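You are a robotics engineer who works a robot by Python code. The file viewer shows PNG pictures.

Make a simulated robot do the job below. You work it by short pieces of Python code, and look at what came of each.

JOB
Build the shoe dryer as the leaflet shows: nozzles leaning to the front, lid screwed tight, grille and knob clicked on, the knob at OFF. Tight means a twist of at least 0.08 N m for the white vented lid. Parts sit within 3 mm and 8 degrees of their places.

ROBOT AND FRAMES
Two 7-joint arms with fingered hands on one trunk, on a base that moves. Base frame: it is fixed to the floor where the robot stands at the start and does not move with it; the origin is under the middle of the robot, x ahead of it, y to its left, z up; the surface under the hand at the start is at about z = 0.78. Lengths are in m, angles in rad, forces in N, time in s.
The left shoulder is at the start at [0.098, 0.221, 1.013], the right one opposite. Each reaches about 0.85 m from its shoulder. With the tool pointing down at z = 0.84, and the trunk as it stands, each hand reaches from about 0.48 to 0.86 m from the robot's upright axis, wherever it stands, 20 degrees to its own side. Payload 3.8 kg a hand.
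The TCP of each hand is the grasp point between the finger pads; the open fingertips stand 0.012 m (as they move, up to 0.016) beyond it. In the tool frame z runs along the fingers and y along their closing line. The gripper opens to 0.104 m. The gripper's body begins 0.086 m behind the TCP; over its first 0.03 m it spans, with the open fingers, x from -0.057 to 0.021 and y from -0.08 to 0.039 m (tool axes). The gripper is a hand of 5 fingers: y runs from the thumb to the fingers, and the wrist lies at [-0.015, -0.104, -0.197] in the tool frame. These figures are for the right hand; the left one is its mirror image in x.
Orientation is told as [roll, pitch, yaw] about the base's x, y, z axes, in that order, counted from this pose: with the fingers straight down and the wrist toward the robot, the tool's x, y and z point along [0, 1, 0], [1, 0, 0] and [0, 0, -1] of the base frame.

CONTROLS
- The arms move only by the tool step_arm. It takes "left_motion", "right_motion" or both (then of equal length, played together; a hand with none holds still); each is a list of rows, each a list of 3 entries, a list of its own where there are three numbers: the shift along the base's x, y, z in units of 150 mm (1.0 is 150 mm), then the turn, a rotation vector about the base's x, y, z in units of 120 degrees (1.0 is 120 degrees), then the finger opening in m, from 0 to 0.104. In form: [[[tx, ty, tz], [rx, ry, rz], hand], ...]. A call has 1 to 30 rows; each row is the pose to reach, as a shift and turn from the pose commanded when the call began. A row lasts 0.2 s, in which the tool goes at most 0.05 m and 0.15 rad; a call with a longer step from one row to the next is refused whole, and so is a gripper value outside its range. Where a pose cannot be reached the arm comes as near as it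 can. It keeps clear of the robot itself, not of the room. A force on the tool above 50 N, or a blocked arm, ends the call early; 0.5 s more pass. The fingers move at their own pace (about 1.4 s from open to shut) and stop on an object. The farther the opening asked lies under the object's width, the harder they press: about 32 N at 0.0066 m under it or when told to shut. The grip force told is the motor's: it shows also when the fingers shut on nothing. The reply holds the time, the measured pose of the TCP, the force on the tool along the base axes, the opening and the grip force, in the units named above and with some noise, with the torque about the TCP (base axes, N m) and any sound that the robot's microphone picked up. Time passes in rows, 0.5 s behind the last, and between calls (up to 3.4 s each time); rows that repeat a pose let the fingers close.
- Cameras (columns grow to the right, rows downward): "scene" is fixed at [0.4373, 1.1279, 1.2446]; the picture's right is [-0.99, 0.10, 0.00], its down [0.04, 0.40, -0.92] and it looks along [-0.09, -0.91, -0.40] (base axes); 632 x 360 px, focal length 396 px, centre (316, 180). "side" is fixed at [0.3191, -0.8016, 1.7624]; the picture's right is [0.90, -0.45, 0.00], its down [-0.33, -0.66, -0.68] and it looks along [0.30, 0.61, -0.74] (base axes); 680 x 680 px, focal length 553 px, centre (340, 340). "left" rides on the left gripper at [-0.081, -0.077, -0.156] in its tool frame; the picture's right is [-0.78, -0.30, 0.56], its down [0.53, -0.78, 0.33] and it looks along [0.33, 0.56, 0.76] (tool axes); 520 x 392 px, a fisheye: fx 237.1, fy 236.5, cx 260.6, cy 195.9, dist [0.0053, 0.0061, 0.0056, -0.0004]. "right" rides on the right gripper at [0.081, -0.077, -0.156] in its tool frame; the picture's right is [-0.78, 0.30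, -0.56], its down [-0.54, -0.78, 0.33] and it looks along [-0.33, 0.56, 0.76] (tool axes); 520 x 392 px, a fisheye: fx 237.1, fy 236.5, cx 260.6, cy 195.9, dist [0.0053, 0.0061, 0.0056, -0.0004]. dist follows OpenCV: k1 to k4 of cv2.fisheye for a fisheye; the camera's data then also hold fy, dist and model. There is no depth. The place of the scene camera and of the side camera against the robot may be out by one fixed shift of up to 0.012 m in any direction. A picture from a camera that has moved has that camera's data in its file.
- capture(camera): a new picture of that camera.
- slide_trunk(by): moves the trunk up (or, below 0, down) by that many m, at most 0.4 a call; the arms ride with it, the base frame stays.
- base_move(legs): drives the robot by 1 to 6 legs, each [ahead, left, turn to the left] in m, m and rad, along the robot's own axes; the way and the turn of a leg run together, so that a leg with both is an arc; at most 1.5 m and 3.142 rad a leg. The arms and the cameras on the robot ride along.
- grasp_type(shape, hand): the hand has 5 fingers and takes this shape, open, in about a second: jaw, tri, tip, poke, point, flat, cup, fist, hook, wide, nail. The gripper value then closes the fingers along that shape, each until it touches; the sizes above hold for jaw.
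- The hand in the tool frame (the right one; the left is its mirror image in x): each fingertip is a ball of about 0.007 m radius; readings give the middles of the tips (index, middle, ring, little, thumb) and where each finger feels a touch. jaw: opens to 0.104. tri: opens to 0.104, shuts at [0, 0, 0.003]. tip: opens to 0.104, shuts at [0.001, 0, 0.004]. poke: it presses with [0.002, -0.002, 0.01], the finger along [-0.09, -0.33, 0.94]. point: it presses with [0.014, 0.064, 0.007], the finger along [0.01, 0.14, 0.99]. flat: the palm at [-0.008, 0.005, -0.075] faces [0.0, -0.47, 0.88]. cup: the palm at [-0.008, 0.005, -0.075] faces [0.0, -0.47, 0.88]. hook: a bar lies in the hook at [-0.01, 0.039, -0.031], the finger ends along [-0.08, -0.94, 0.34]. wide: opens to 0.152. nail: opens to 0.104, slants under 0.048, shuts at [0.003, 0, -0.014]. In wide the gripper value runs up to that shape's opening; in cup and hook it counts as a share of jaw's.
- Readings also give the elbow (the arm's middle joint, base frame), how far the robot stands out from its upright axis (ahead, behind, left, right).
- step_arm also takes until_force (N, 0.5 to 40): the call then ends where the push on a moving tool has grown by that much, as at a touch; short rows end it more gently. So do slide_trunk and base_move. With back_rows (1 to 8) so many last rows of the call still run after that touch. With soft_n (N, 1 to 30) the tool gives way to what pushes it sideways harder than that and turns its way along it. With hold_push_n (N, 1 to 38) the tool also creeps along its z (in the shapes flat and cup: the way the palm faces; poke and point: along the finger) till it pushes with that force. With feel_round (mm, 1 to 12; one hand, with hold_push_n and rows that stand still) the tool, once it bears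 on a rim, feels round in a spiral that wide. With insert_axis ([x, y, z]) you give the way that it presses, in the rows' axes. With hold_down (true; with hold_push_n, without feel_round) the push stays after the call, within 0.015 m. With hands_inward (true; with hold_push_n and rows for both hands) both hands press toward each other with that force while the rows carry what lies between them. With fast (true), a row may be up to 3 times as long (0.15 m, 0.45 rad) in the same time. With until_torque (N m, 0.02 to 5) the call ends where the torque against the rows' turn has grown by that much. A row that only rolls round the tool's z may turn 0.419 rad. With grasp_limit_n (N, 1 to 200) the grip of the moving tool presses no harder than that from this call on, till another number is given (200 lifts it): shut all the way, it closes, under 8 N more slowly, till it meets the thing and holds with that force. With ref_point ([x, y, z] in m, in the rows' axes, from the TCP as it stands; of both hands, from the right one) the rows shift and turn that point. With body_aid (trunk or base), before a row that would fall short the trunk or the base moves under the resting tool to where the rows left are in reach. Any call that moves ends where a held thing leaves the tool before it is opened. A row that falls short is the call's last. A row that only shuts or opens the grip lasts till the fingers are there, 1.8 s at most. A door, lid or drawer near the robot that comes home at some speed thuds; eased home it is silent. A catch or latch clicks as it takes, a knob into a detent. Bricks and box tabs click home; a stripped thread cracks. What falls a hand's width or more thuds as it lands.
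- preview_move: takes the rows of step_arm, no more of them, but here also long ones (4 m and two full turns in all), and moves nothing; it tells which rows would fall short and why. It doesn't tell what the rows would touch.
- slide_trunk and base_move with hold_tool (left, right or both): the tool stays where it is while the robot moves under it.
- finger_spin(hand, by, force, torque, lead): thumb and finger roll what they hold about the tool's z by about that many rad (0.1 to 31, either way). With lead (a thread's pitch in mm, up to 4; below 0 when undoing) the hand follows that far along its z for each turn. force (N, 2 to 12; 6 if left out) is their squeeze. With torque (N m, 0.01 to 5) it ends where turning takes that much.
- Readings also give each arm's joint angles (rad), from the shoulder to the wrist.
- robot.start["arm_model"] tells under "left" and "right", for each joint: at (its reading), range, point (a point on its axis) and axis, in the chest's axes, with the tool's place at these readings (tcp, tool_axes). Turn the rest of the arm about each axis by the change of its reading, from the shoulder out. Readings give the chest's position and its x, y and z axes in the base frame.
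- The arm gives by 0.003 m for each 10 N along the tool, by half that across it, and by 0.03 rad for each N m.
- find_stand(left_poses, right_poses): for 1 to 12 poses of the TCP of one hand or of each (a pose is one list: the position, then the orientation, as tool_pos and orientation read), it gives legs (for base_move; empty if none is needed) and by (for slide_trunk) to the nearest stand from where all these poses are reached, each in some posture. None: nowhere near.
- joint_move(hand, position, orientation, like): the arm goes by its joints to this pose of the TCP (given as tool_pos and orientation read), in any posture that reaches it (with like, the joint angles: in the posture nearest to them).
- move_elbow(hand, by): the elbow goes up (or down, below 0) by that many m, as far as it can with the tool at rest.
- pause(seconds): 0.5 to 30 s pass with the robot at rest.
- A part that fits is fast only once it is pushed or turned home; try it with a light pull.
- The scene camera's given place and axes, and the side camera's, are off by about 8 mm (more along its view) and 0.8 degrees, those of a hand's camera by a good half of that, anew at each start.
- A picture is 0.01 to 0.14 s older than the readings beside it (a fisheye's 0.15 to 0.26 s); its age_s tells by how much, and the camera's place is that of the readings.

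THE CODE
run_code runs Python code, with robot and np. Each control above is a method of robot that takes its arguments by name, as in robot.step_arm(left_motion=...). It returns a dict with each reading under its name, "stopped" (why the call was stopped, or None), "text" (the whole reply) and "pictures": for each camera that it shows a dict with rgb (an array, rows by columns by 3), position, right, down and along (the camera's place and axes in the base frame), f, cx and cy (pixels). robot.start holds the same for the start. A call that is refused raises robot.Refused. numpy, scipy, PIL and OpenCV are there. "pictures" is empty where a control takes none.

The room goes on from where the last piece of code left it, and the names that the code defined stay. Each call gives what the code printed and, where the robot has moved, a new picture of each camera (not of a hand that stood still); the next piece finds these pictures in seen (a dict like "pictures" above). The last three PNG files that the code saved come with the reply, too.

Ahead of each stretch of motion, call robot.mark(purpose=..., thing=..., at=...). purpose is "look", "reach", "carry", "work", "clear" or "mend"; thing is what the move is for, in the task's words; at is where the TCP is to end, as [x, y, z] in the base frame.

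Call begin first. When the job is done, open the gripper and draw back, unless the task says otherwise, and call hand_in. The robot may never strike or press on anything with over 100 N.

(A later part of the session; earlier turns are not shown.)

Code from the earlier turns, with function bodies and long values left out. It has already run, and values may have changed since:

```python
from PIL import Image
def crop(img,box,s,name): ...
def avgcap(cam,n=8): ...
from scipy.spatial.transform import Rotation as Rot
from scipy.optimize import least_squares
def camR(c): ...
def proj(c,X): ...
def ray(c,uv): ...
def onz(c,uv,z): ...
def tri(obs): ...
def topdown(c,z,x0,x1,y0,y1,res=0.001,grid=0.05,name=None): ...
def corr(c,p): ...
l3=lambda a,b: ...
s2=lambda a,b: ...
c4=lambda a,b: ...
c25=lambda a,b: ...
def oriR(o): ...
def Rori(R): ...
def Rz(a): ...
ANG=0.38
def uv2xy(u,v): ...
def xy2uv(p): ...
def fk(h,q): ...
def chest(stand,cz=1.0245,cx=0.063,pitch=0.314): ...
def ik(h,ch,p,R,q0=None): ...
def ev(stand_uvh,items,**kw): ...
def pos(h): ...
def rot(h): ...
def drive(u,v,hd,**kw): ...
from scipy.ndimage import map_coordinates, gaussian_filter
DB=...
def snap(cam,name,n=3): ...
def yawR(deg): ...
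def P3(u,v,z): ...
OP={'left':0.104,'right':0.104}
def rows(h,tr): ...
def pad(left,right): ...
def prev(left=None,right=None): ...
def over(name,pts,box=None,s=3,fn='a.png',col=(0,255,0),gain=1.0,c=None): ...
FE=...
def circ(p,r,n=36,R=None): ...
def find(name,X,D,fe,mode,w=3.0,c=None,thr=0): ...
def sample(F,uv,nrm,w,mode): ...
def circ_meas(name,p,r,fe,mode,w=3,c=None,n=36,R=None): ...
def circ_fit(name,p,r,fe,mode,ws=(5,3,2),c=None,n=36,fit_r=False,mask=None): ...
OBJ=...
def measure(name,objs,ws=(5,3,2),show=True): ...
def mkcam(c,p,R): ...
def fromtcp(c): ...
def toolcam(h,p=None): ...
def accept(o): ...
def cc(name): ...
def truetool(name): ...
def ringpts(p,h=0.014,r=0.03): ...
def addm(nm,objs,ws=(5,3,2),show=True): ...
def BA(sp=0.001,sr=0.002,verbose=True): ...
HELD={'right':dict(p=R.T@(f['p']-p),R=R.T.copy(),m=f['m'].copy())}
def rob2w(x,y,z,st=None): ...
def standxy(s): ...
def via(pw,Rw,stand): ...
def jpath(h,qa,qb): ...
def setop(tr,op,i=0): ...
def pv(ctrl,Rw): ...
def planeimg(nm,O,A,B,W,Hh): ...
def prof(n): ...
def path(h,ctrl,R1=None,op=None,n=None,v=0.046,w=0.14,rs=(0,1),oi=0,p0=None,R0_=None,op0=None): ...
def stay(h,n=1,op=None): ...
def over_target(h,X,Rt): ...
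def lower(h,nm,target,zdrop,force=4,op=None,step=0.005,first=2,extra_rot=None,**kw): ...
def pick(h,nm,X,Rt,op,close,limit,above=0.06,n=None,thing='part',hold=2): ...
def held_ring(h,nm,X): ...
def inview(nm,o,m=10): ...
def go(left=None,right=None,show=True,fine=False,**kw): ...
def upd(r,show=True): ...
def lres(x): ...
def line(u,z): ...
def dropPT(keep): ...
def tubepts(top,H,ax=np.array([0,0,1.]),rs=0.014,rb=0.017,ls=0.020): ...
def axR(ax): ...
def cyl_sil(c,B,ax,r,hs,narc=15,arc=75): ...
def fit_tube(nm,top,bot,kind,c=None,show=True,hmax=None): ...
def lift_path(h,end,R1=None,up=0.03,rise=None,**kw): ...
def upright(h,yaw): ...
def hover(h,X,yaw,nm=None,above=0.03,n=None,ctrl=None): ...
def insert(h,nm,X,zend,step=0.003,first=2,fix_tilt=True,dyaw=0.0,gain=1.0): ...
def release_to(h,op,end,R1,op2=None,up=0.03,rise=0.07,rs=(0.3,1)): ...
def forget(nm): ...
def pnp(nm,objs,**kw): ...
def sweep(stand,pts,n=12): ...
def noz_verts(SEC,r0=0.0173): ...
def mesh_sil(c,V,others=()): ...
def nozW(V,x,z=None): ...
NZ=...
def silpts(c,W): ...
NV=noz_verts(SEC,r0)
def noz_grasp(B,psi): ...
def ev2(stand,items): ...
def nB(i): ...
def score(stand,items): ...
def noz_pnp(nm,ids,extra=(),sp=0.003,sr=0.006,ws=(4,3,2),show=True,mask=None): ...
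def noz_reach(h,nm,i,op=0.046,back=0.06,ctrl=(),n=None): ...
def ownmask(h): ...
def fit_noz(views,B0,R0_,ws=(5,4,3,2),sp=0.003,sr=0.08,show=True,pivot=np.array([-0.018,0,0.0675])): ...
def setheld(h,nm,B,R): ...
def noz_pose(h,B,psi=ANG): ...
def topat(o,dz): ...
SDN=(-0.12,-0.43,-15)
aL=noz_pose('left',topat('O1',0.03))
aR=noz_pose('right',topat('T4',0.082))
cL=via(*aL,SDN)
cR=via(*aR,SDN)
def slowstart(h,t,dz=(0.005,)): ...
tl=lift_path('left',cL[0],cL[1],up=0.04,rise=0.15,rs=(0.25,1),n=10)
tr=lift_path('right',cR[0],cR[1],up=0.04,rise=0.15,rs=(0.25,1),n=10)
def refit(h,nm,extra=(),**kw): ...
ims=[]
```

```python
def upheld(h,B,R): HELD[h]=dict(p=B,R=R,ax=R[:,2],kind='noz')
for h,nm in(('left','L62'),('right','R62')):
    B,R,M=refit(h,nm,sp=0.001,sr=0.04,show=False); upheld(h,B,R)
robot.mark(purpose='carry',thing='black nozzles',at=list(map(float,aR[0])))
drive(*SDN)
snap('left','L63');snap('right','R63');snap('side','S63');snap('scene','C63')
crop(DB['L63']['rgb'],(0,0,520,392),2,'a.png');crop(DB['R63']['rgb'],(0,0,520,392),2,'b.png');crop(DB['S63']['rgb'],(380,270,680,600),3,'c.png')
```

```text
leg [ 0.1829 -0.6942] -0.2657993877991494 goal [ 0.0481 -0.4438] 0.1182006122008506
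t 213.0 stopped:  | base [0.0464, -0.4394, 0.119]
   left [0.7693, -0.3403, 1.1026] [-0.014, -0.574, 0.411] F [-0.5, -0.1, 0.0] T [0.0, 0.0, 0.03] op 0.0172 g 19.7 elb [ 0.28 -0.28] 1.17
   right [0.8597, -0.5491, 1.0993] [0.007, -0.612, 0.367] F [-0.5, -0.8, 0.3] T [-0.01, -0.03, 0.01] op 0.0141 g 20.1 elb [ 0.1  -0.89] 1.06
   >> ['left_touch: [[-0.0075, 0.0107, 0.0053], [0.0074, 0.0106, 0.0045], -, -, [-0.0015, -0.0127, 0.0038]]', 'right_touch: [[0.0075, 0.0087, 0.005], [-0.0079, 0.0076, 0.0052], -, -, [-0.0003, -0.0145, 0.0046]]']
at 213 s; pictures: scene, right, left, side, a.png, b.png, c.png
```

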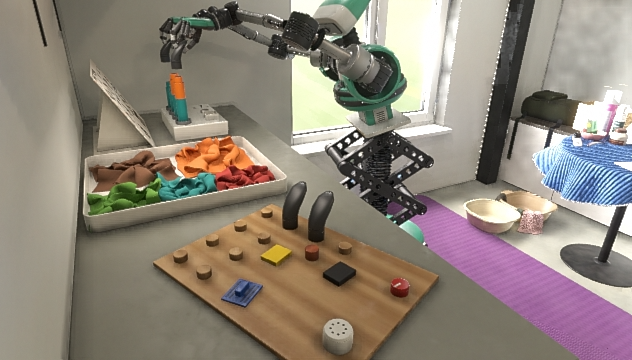

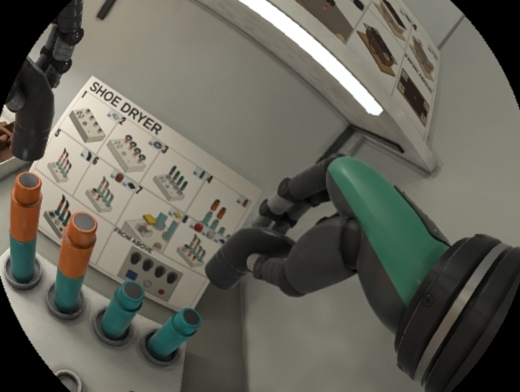

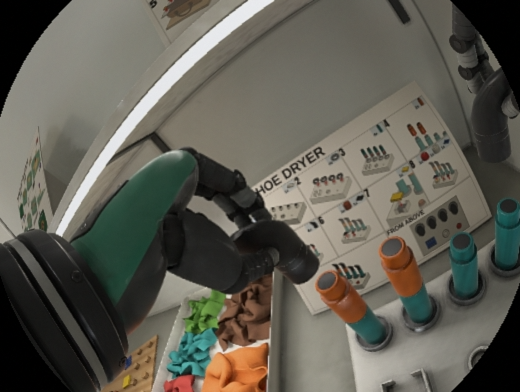

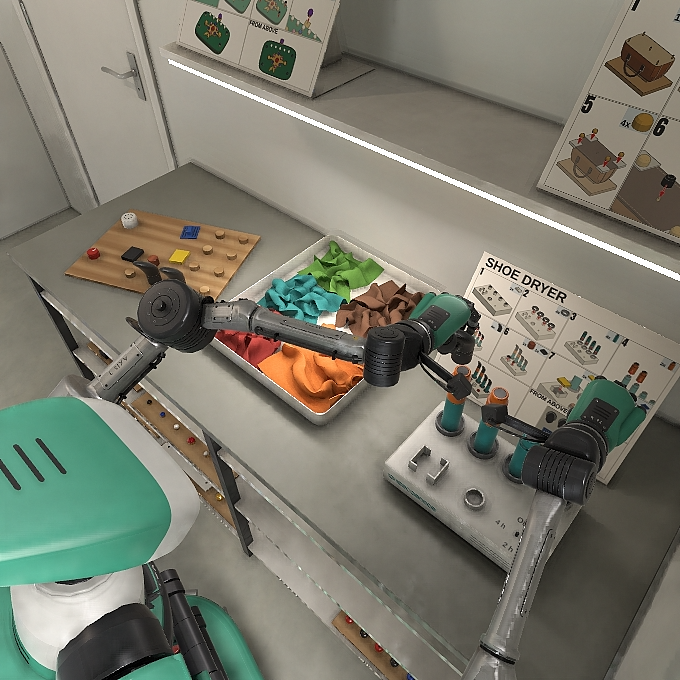

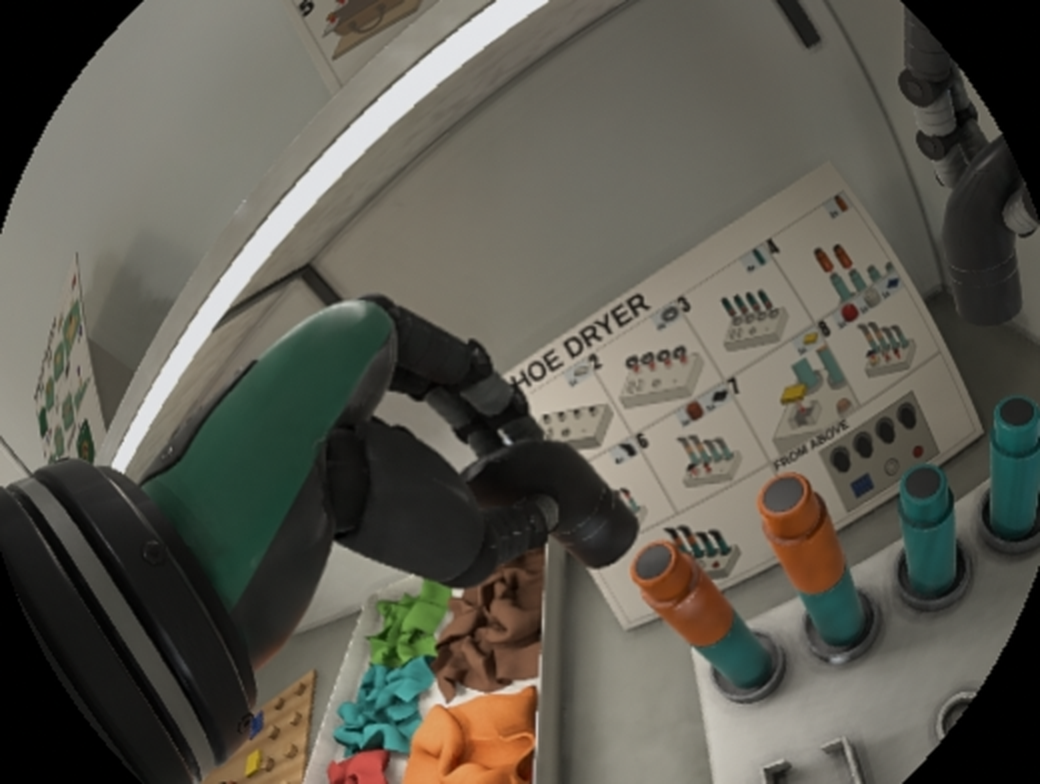

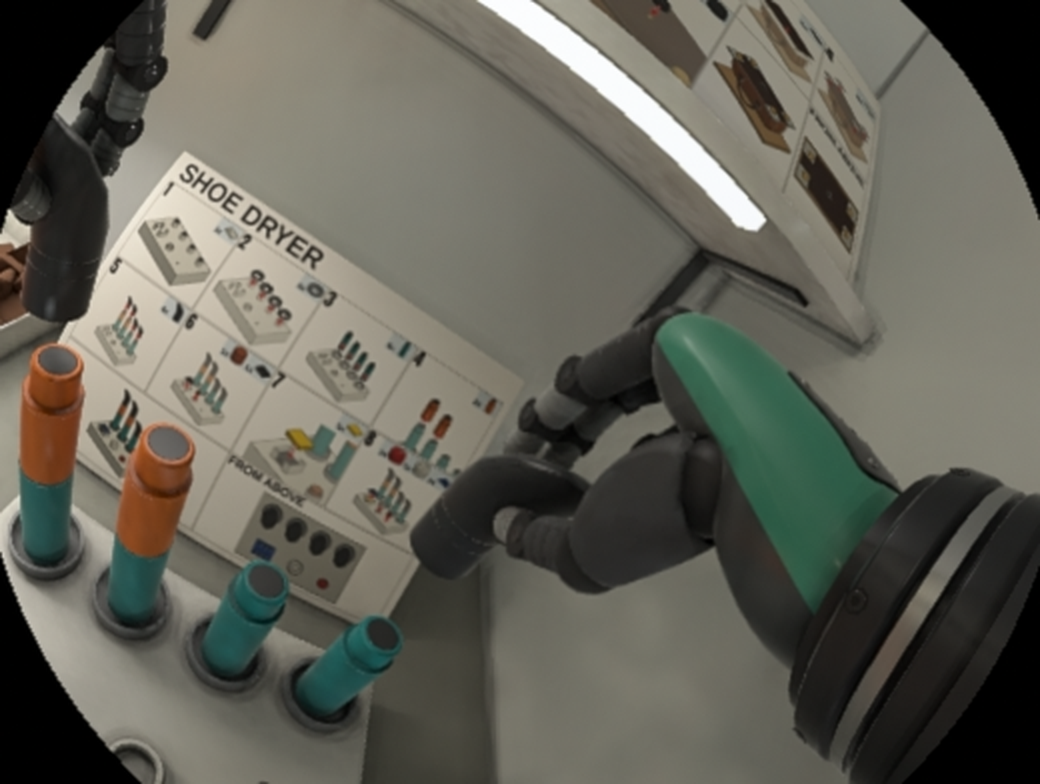

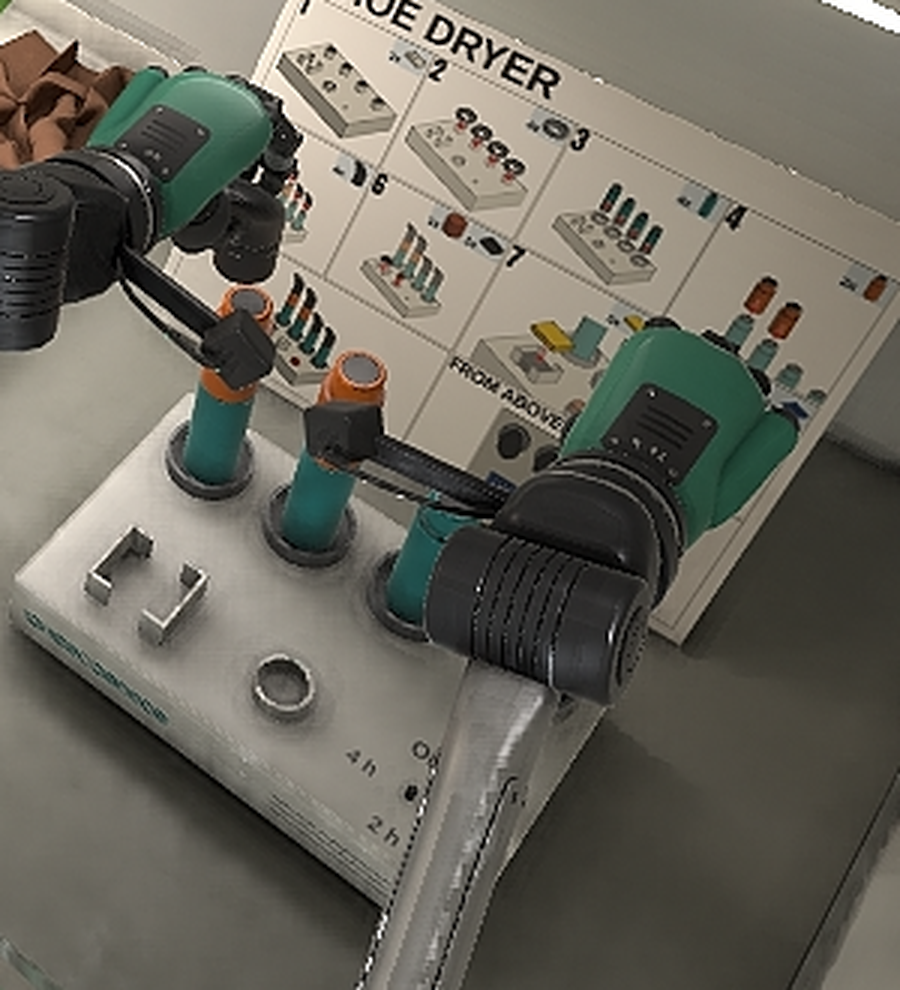

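```python
pnp('L63',['O1','O2','T3','T4']); pnp('R63',['O1','O2','T3','T4'])
def held_world(h,nm):
    p,R=truetool(nm); return p+R@HELD[h]['p'],R@HELD[h]['R']
def report(B,R,X): print('   base-target',np.round((B-X)*1000,1),'rot err deg',np.round(np.degrees(Rot.from_matrix(R@Rz(ANG).T).as_rotvec()),1))
def refit2(h,own,others,X,fn=None,sp=0.001,sr=0.04):
    B0,R0_=held_world(h,own); B,R,M=fit_noz([(own,cc(own),ownmask(h))]+[(o,cc(o),None) for o in others],B0,R0_,sp=sp,sr=sr)
    setheld(h,own,B,R); report(B,R,X); W=NV@R.T+B
    if fn:
        ims=[over(own,[silpts(cc(own),W),M[0]],(195,190,335,320),5,None,gain=1.8)]
        for o,m in zip(others,M[1:]):
            u0=proj(cc(o),B+[0,0,0.04]); ims.append(over(o,[silpts(cc(o),W),m],(int(u0[0])-40,int(u0[1])-65,int(u0[0])+40,int(u0[1])+65),5,None,gain=1.8))
        Image.fromarray(np.hstack(ims)).save(fn)
    return B,R
refit2('left','L63',['R63'],OBJ['O1'][1],'a.png'); refit2('right','R63',['L63'],OBJ['T4'][1],'b.png'); print(HELD)
```

```text
L63 pd [-0.   0.   1.1  2.8 -2.8  1.1] res {'O1': 0.01, 'O2': 0.12, 'T3': 0.41, 'T4': 0.2} off [0.9 1.  0.3]
R63 pd [-0.8 -0.3  0.   1.7  0.3  1.2] res {'O1': 0.03, 'O2': 0.16, 'T3': 0.43, 'T4': 0.21} off [ 0.  1. -0.]
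n [48, 41] med 0.19 dB [ 0.8 -0.7 -0.2] dpiv [ 0.3 -0.1 -0.3] drot [-1.2 -0.8  2.8] sd [0.7 0.8 0.6 0.7 0.6 1.7]
   base-target [-2.7  9.3 30.2] rot err deg [-0.5 -0.8  4.5]
n [61, 42] med 0.36 dB [ 1.8  0.2 -2.2] dpiv [-0.   0.6 -2.8] drot [ 1.5 -1.  -6.1] sd [0.9 0.5 0.6 0.9 0.5 1.8]
   base-target [ 3.9 10.6 79.3] rot err deg [ 1.4 -3.  -6.3]
{'right': {'p': array([-0.0015, -0.0245,  0.0709]), 'R': array([[-0.1015,  0.9948,  0.0067],
       [ 0.8451,  0.0827,  0.5283],
       [ 0.525 ,  0.0592, -0.8491]]), 'ax': array([ 0.0067,  0.5283, -0.8491]), 'kind': 'noz'}, 'left': {'p': array([ 0.001 , -0.021 ,  0.0684]), 'R': array([[ 0.0545,  0.9985,  0.0039],
       [ 0.8414, -0.048 ,  0.5382],
       [ 0.5376, -0.026 , -0.8428]]), 'ax': array([ 0.0039,  0.5382, -0.8428]), 'kind': 'noz'}}
at 213 s; pictures: a.png, b.png
```

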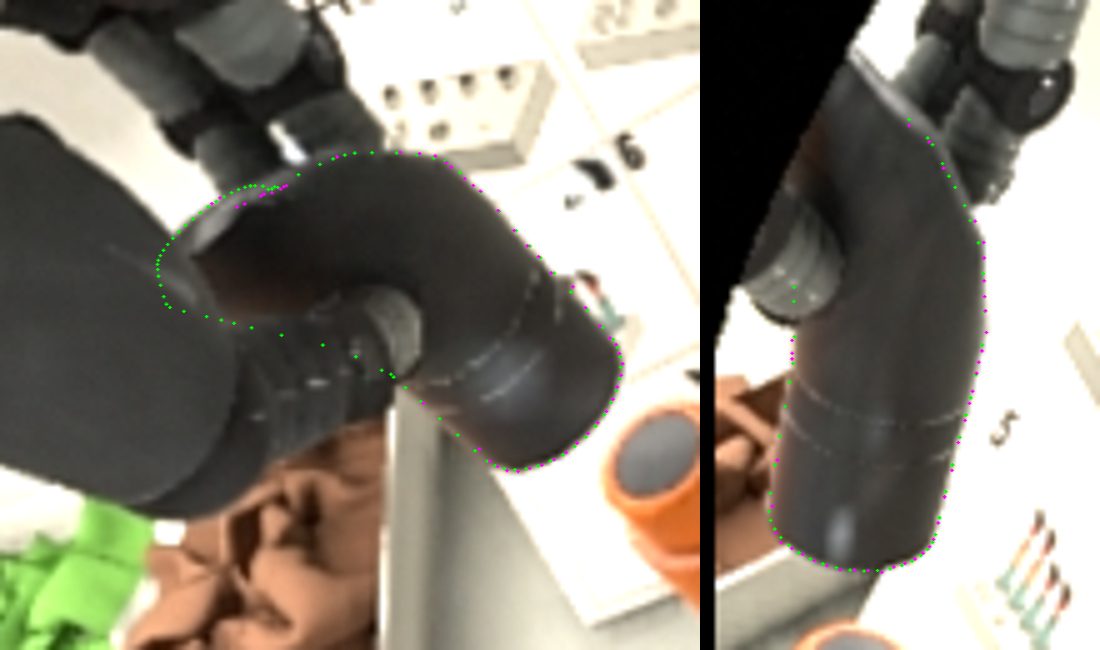

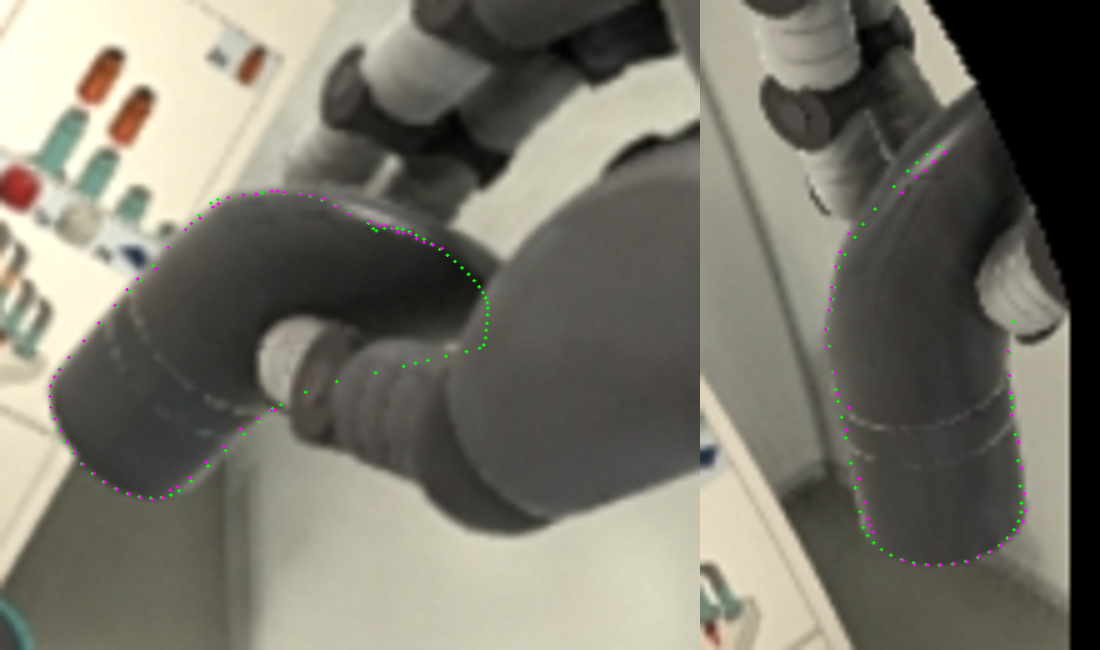

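```python
def cam_in_tool(oth,own):
    p,R=truetool(own); c=dict(cc(oth)); c['position']=R.T@(np.asarray(c['position'])-p)
    for k in('right','down','along'): c[k]=R.T@np.asarray(c[k])
    return c
def fit_noz(views,B0,R0_,ws=(4,3,2),sp=0.003,sr=0.08,show=True,pivot=np.array([-0.018,0,0.0675]),zmax=0.075,sy=None):
    def pose(x):
        R=Rot.from_rotvec(x[3:6]).as_matrix()@R0_; return B0+R0_@pivot+x[:3]-R@pivot,R
    x=np.zeros(6); Vf=NV.reshape(-1,3); Fs=[FE['sl'](DB[v[0]]['rgb']) for v in views]; nv=len(views)
    own=[v[2] is not None for v in views]; sh=np.zeros((nv,2))
    for w in ws:
        B,R=pose(x); W=NV@R.T+B; D=[]
        for (nm,c,mk),F in zip(views,Fs):
            E,uv,nr=mesh_sil(c,W)
            if len(uv)==0: D.append(None); continue
            d,st=sample(F,uv,nr,w,'up'); ok=(st>max(0.3*np.percentile(st,70),0.15))&(Vf[E].mean(1)[:,2]<zmax)
            q=uv+(d[:,None]+2.5)*nr; ok&=map_coordinates(F,[q[:,1]-.5,q[:,0]-.5],order=1,mode='nearest')>8.7   # no dark fingers behind
            if mk is not None: ok&=mk(uv)
            D.append((c,Vf[E[ok]],(uv+d[:,None]*nr)[ok],nr[ok]) if ok.sum() else None)
        def f(y):
            B,R=pose(y); S=y[6:].reshape(nv,2)
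            return np.concatenate([(np.sum((proj(d[0],d[1]@R.T+B).mean(1)+S[k]*1000-d[2])*d[3],1))/0.8 for k,d in enumerate(D) if d]+[y[:3]/sp,y[3:6]/sr,(S*1000/np.where(own,0.05,0.5)[:,None]).ravel(),[y[3:6]@R0_[:,2]/(sy or sr)]])
        s=least_squares(f,np.r_[x,sh.ravel()],x_scale=0.001,loss='soft_l1',f_scale=0.6 if w>2 else 0.4); x=s.x[:6]; sh=s.x[6:].reshape(nv,2)
    B,R=pose(x)
    if show:
        J=s.jac; Cv=np.linalg.inv(J.T@J)
        print('n',[len(d[1]) if d else 0 for d in D],'med %.2f'%np.median(np.abs(s.fun[:-7-2*nv])*0.8),'dB',np.round((B-B0)*1000,1),'dpiv',np.round(x[:3]*1000,1),'drot(noz)',np.round(np.degrees(R0_.T@x[3:]),1),'sd',np.round(np.sqrt(np.diag(Cv))[:6]*[1e3,1e3,1e3,57,57,57],1),'shift',np.round(sh*1000,1).tolist())
    return B,R,[d[2] if d else [] for d in D]
H0={'left':(np.array([0.0008,-0.0206,0.068]),np.array([[-0.0107,0.9999,-0.0126],[0.8426,0.0158,0.5383],[0.5385,-0.0048,-0.8426]])),'right':(np.array([-0.0005,-0.0247,0.0674]),np.array([[0.0197,0.9998,0.0077],[0.8191,-0.0205,0.5733],[0.5733,-0.005,-0.8193]]))}
pnp('L62',['pel','lid']); noz_pnp('R62',[2]);
for h,a,b,X in(('left','L','R','O1'),('right','R','L','T4')):
    B0,R0_=H0[h]; R0_=Rot.from_matrix(R0_).as_matrix()
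    for vs in ([(a+'62',toolcam(h),ownmask(h))],[(a+'63',toolcam(h),ownmask(h))],
               [(a+'62',toolcam(h),ownmask(h)),(a+'63',toolcam(h),ownmask(h)),(b+'62',cam_in_tool(b+'63',a+'63'),None),(b+'63',cam_in_tool(b+'63',a+'63'),None),('C62',cam_in_tool('C62',a+'62'),None)]):
        B,R,M=fit_noz(vs,B0,R0_,sp=0.0015,sr=0.04,sy=0.03)
    upheld(h,B,R); report(*held_world(h,a+'63'),OBJ[X][1]); W=NV@R.T+B; ims=[]
    for (nm,c,_),m in zip(vs,M):
        u0=proj(c,B+R@[0,0,0.04]); ims.append(over(nm,[silpts(c,W),m],(int(u0[0])-45,int(u0[1])-55,int(u0[0])+45,int(u0[1])+55),4,None,gain=1.8))
    Image.fromarray(np.hstack(ims)).save('a.png' if h=='left' else 'b.png')
```

```text
L62 pd [-0.2 -0.3  0.7  1.4 -1.8 -1.6] res {'pel': 0.36, 'lid': 0.41} off [0.6 0.8 0.4]
R62 pd [-0.4 -0.8  0.5 -0.1  0.5 -0.7] bias 0.05 n 60 med 0.08 off [0.4 0.8 0.2] rot [-0.04 -0.03 -0.01]
n [34] med 0.12 dB [ 1.1 -0.9 -0.3] dpiv [ 0.6  0.1 -0. ] drot(noz) [0.3 0.9 0.4] sd [0.8 0.9 1.3 1.  0.9 1.4] shift [[-0.0, 0.0]]
n [31] med 0.15 dB [ 0.  -1.  -0.9] dpiv [ 0.6  0.4 -0.4] drot(noz) [-0.6  1.2  0.5] sd [0.9 1.1 1.8 1.1 1.  1.7] shift [[-0.0, -0.0]]
n [36, 32, 40, 32, 38] med 0.14 dB [ 0.3 -1.1 -1.1] dpiv [ 0.8  0.4 -0.6] drot(noz) [-0.7  1.3  1.3] sd [0.7 0.8 1.2 0.8 0.9 1.5] shift [[-0.0, 0.0], [0.0, -0.0], [0.3, 0.1], [0.3, 0.3], [-0.3, -0.4]]
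   base-target [-4.   8.8 31.1] rot err deg [-0.8  0.6  2. ]
n [39] med 0.09 dB [-0.5 -0.3  0.3] dpiv [-0.1 -0.6  0.2] drot(noz) [-0.4 -0.2  0.1] sd [0.7 0.9 1.4 1.  0.9 1.2] shift [[-0.0, 0.0]]
n [28] med 0.12 dB [-0.2 -0.4  0.7] dpiv [-0.3 -1.4  0.4] drot(noz) [ 0.  -0.9  0.1] sd [0.9 1.  1.7 1.1 0.9 1.2] shift [[-0.0, 0.0]]
n [41, 26, 27, 16, 35] med 0.17 dB [-0.3 -0.5  0.5] dpiv [-0.3 -0.7  0.5] drot(noz) [ 0.  -0.2  0. ] sd [0.6 0.6 0.8 0.7 0.7 1. ] shift [[0.0, -0.0], [-0.0, 0.0], [0.0, 0.1], [0.0, 0.2], [-0.0, 0.1]]
   base-target [ 1.5 10.5 81.3] rot err deg [ 0.1 -0.4  0.7]
at 213 s; pictures: a.png, b.png
```

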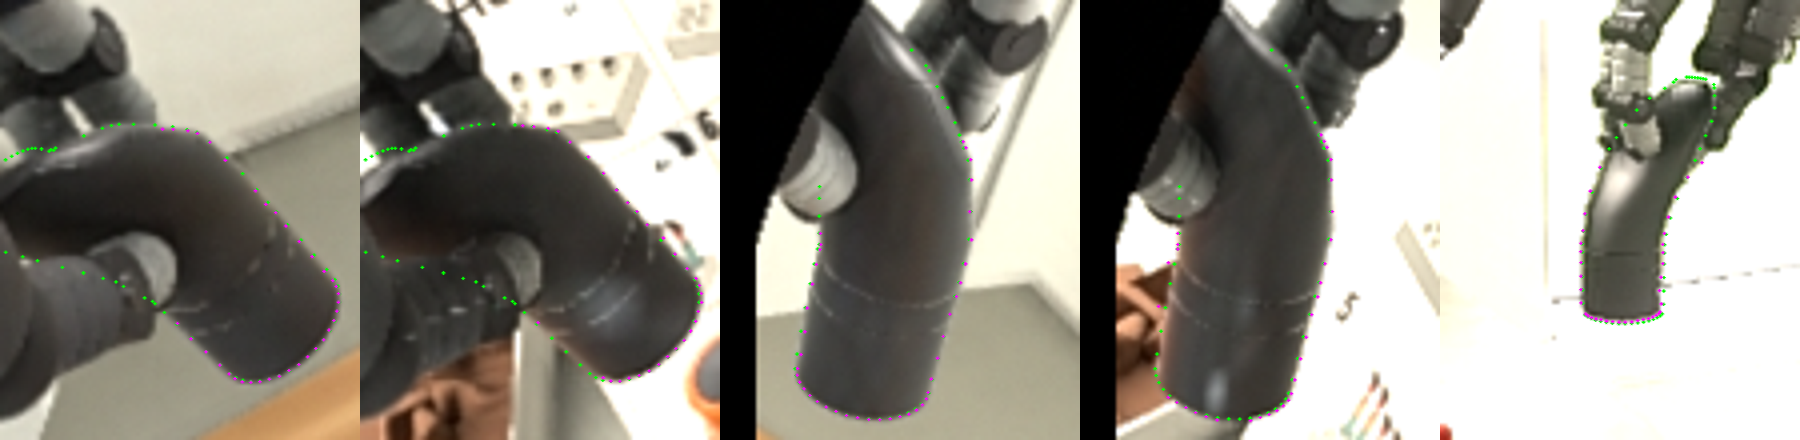

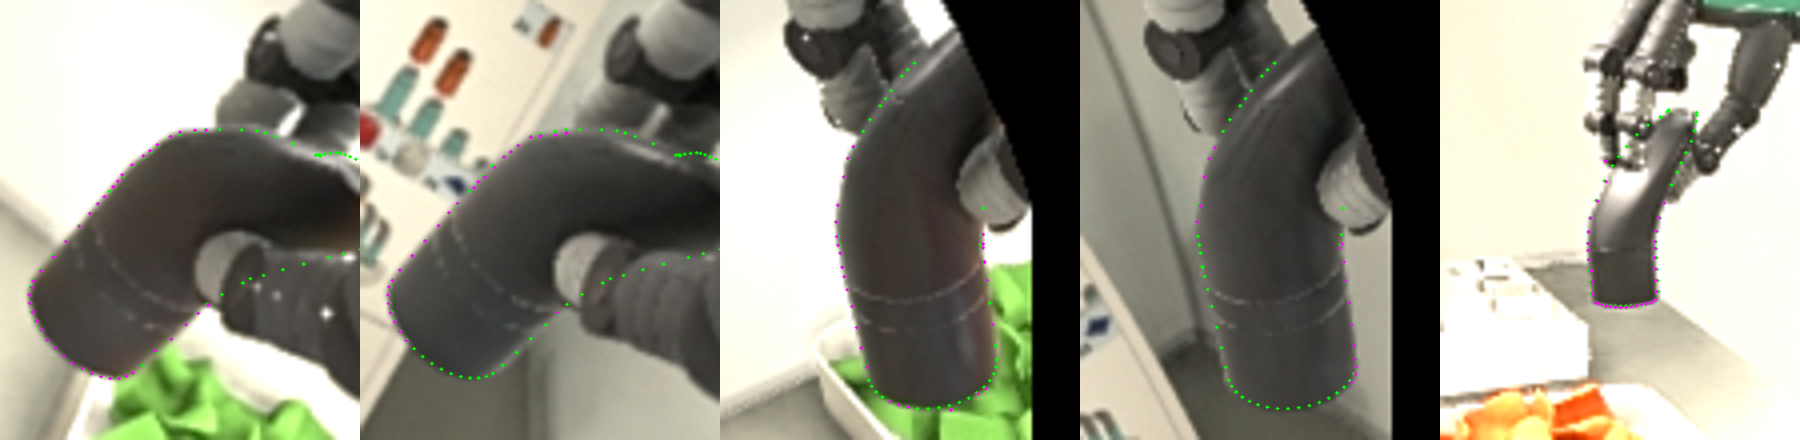

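```python
def noz_hover(h,nm,o,dz=0.007,above=0.015,n=None,ctrl=()):
    p,R=truetool(nm); g,Rt=noz_pose(h,topat(o,dz)); g=g-(p-DB[nm]['tcp']); Rt=DB[nm]['R']@R.T@Rt
    return path(h,list(ctrl)+[g+[0,0,above],g],Rt,n=n,rs=(0,0.8))
tl=noz_hover('left','L63','O1',n=6); tr=noz_hover('right','R63','T4',above=0.03,n=6)
robot.mark(purpose='carry',thing='black nozzles',at=list(map(float,tr[-1][0])))
go(tl,tr)
snap('left','L64');snap('right','R64');snap('side','S64')
pnp('L64',['O2','T3','cup']); pnp('R64',['O2','T3','cup'])
for h,a,X in(('left','L64','O1'),('right','R64','T4')): report(*held_world(h,a),OBJ[X][1])
crop(DB['L64']['rgb']*1.0,(200,120,520,392),3,'a.png');crop(DB['R64']['rgb'],(0,60,320,360),3,'b.png')
```

```text
t 215.3 stopped:  | base [0.0464, -0.4392, 0.119]
   left [0.7741, -0.3489, 1.0788] [0.002, -0.589, 0.372] F [0.3, 0.6, -0.3] T [0.03, 0.02, 0.01] op 0.0171 g 19.9 elb [ 0.28 -0.28] 1.16
   right [0.8594, -0.5569, 1.0262] [0.01, -0.606, 0.353] F [-0.2, -0.1, -0.9] T [0.02, 0.02, -0.03] op 0.0141 g 19.9 elb [ 0.08 -0.9 ] 1.03
   >> ['left_touch: [[-0.0068, 0.0099, 0.0049], [0.0083, 0.0108, 0.0054], -, -, [-0.0005, -0.0126, 0.004]]', 'right_touch: [[0.0071, 0.008, 0.0048], [-0.0084, 0.0084, 0.0051], -, -, [0.0001, -0.0155, 0.0044]]']
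   err left [1.7 0.6 0.6] [0.21 0.05 0.26]
   err right [0.8 2.3 1.1] [ 0.12  0.   -0.03]
L64 pd [ 0.4  0.9  0.3 -2.  -1.2 -1.7] res {'O2': 0.13, 'T3': 0.12} off [-0.6  0.4 -1.1]
R64 pd [-0.7  0.2 -0.6  1.3  1.9  1. ] res {'O2': 0.22, 'T3': 0.32, 'cup': 0.2} off [-0.6  0.3 -0. ]
   base-target [-0.   0.   6.1] rot err deg [-0.1  0.2  0.4]
   base-target [0.3 1.7 8.1] rot err deg [ 0.1 -0.  -0.1]
at 215 s; pictures: scene, right, left, side, a.png, b.png
```

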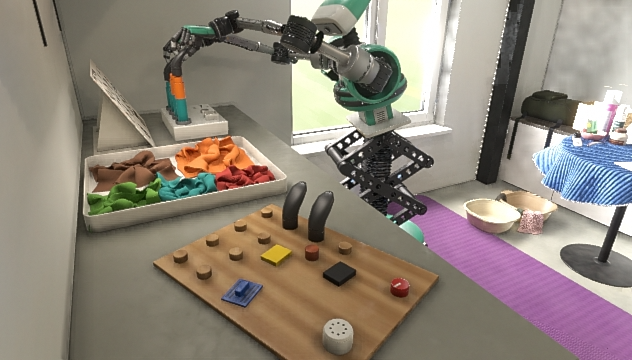

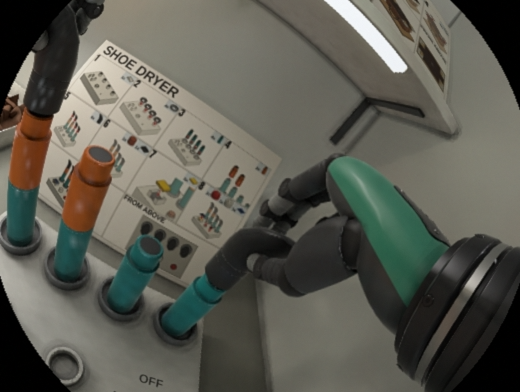

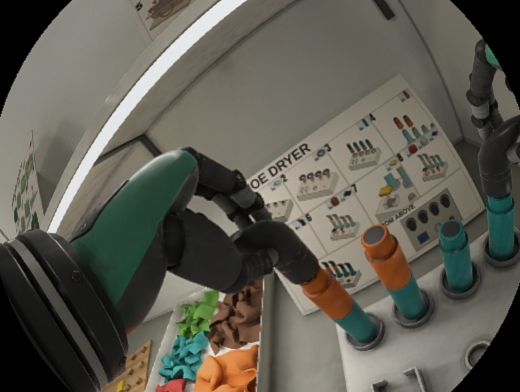

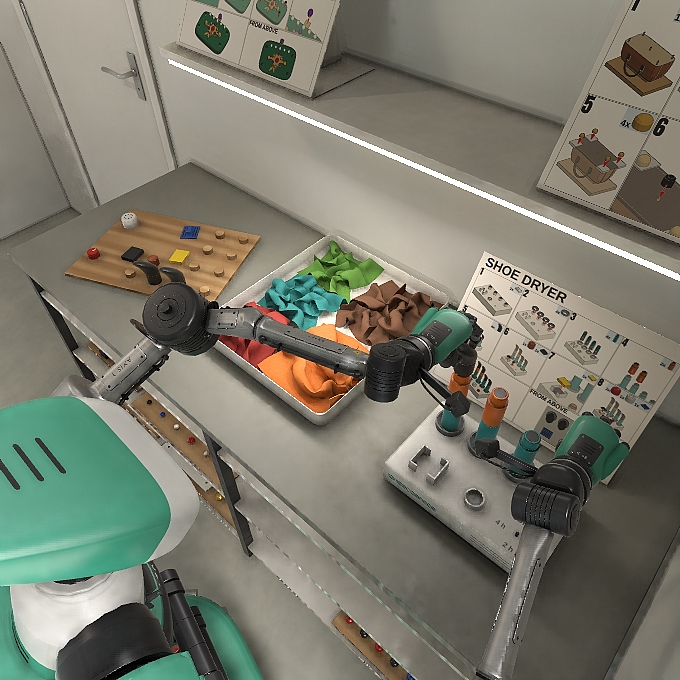

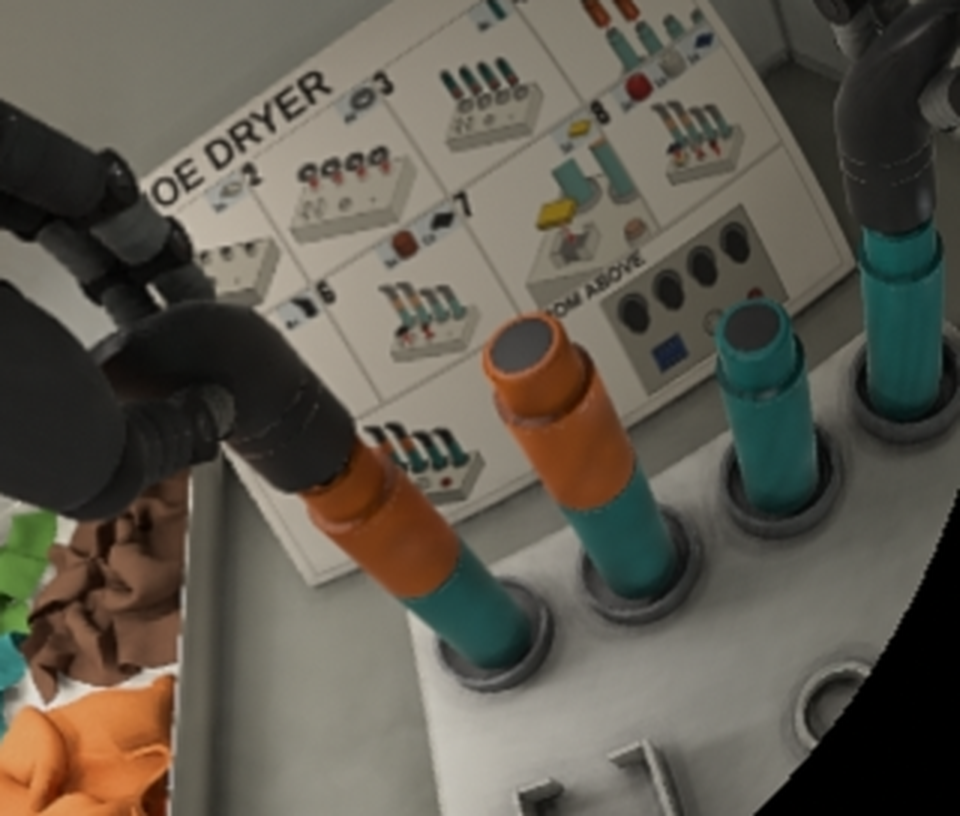

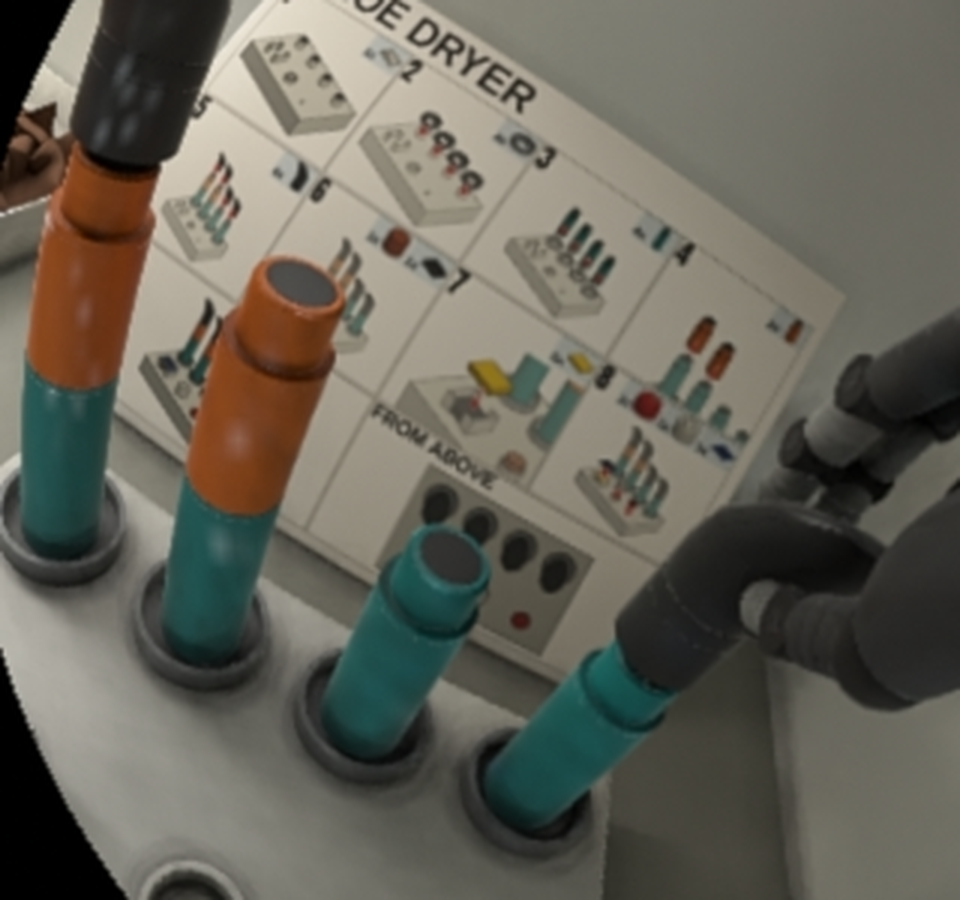

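```python
def ins_n(h,nm,o,n=10,depth=0.0235,gain=0.85):
    B,R=held_world(h,nm); zd=B[2]-(OBJ[o][1][2]-depth)
    return insert(h,nm,OBJ[o][1],OBJ[o][1][2]-depth,step=zd/n*1.001,first=2,fix_tilt=False,gain=gain)
tl=ins_n('left','L64','O1'); tr=ins_n('right','R64','T4'); print(len(tl),len(tr))
robot.mark(purpose='work',thing='black nozzles',at=list(map(float,tr[-1][0])))
z0=(pos('left')[2],pos('right')[2])
r=go(tl,tr,fine=True,until_force=8)
print('down',z0[0]-pos('left')[2],z0[1]-pos('right')[2])
snap('left','L65');snap('right','R65')
crop(DB['L65']['rgb']*1.0,(200,120,520,392),3,'a.png');crop(DB['R65']['rgb'],(0,60,320,360),3,'b.png')
```

```text
offset [ 0.  -0.  -5.1] tilt [0. 0. 0.]
offset [-0.2 -1.5 -6.9] tilt [0. 0. 0.]
10 10
t 217.8 stopped:  | base [0.0463, -0.4392, 0.119]
   left [0.7706, -0.3497, 1.053] [-0.002, -0.598, 0.373] F [-0.3, 0.0, 6.2] T [0.0, -0.04, -0.01] op 0.0172 g 20.3 elb [ 0.29 -0.28] 1.15
   right [0.8582, -0.5575, 0.9996] [0.01, -0.616, 0.356] F [1.1, 0.1, 6.3] T [0.07, -0.1, 0.0] op 0.0125 g 19.9 elb [ 0.08 -0.91] 1.02
   >> ['left_touch: [[-0.0075, 0.0115, 0.0051], [0.0069, 0.0119, 0.0055], -, -, [-0.0002, -0.0122, 0.0039]]', 'right_touch: [[0.0067, 0.0072, 0.0049], [-0.0075, 0.0088, 0.0047], -, -, [-0.0008, -0.0144, 0.0031]]']
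   err left [-3.5 -0.8  3.8] [ 0.01 -0.55 -0.07]
   err right [-1.   0.9  5. ] [ 0.2  -0.54  0.17]
down 0.025800000000000045 0.026599999999999957
at 218 s; pictures: scene, right, left, side, a.png, b.png
```

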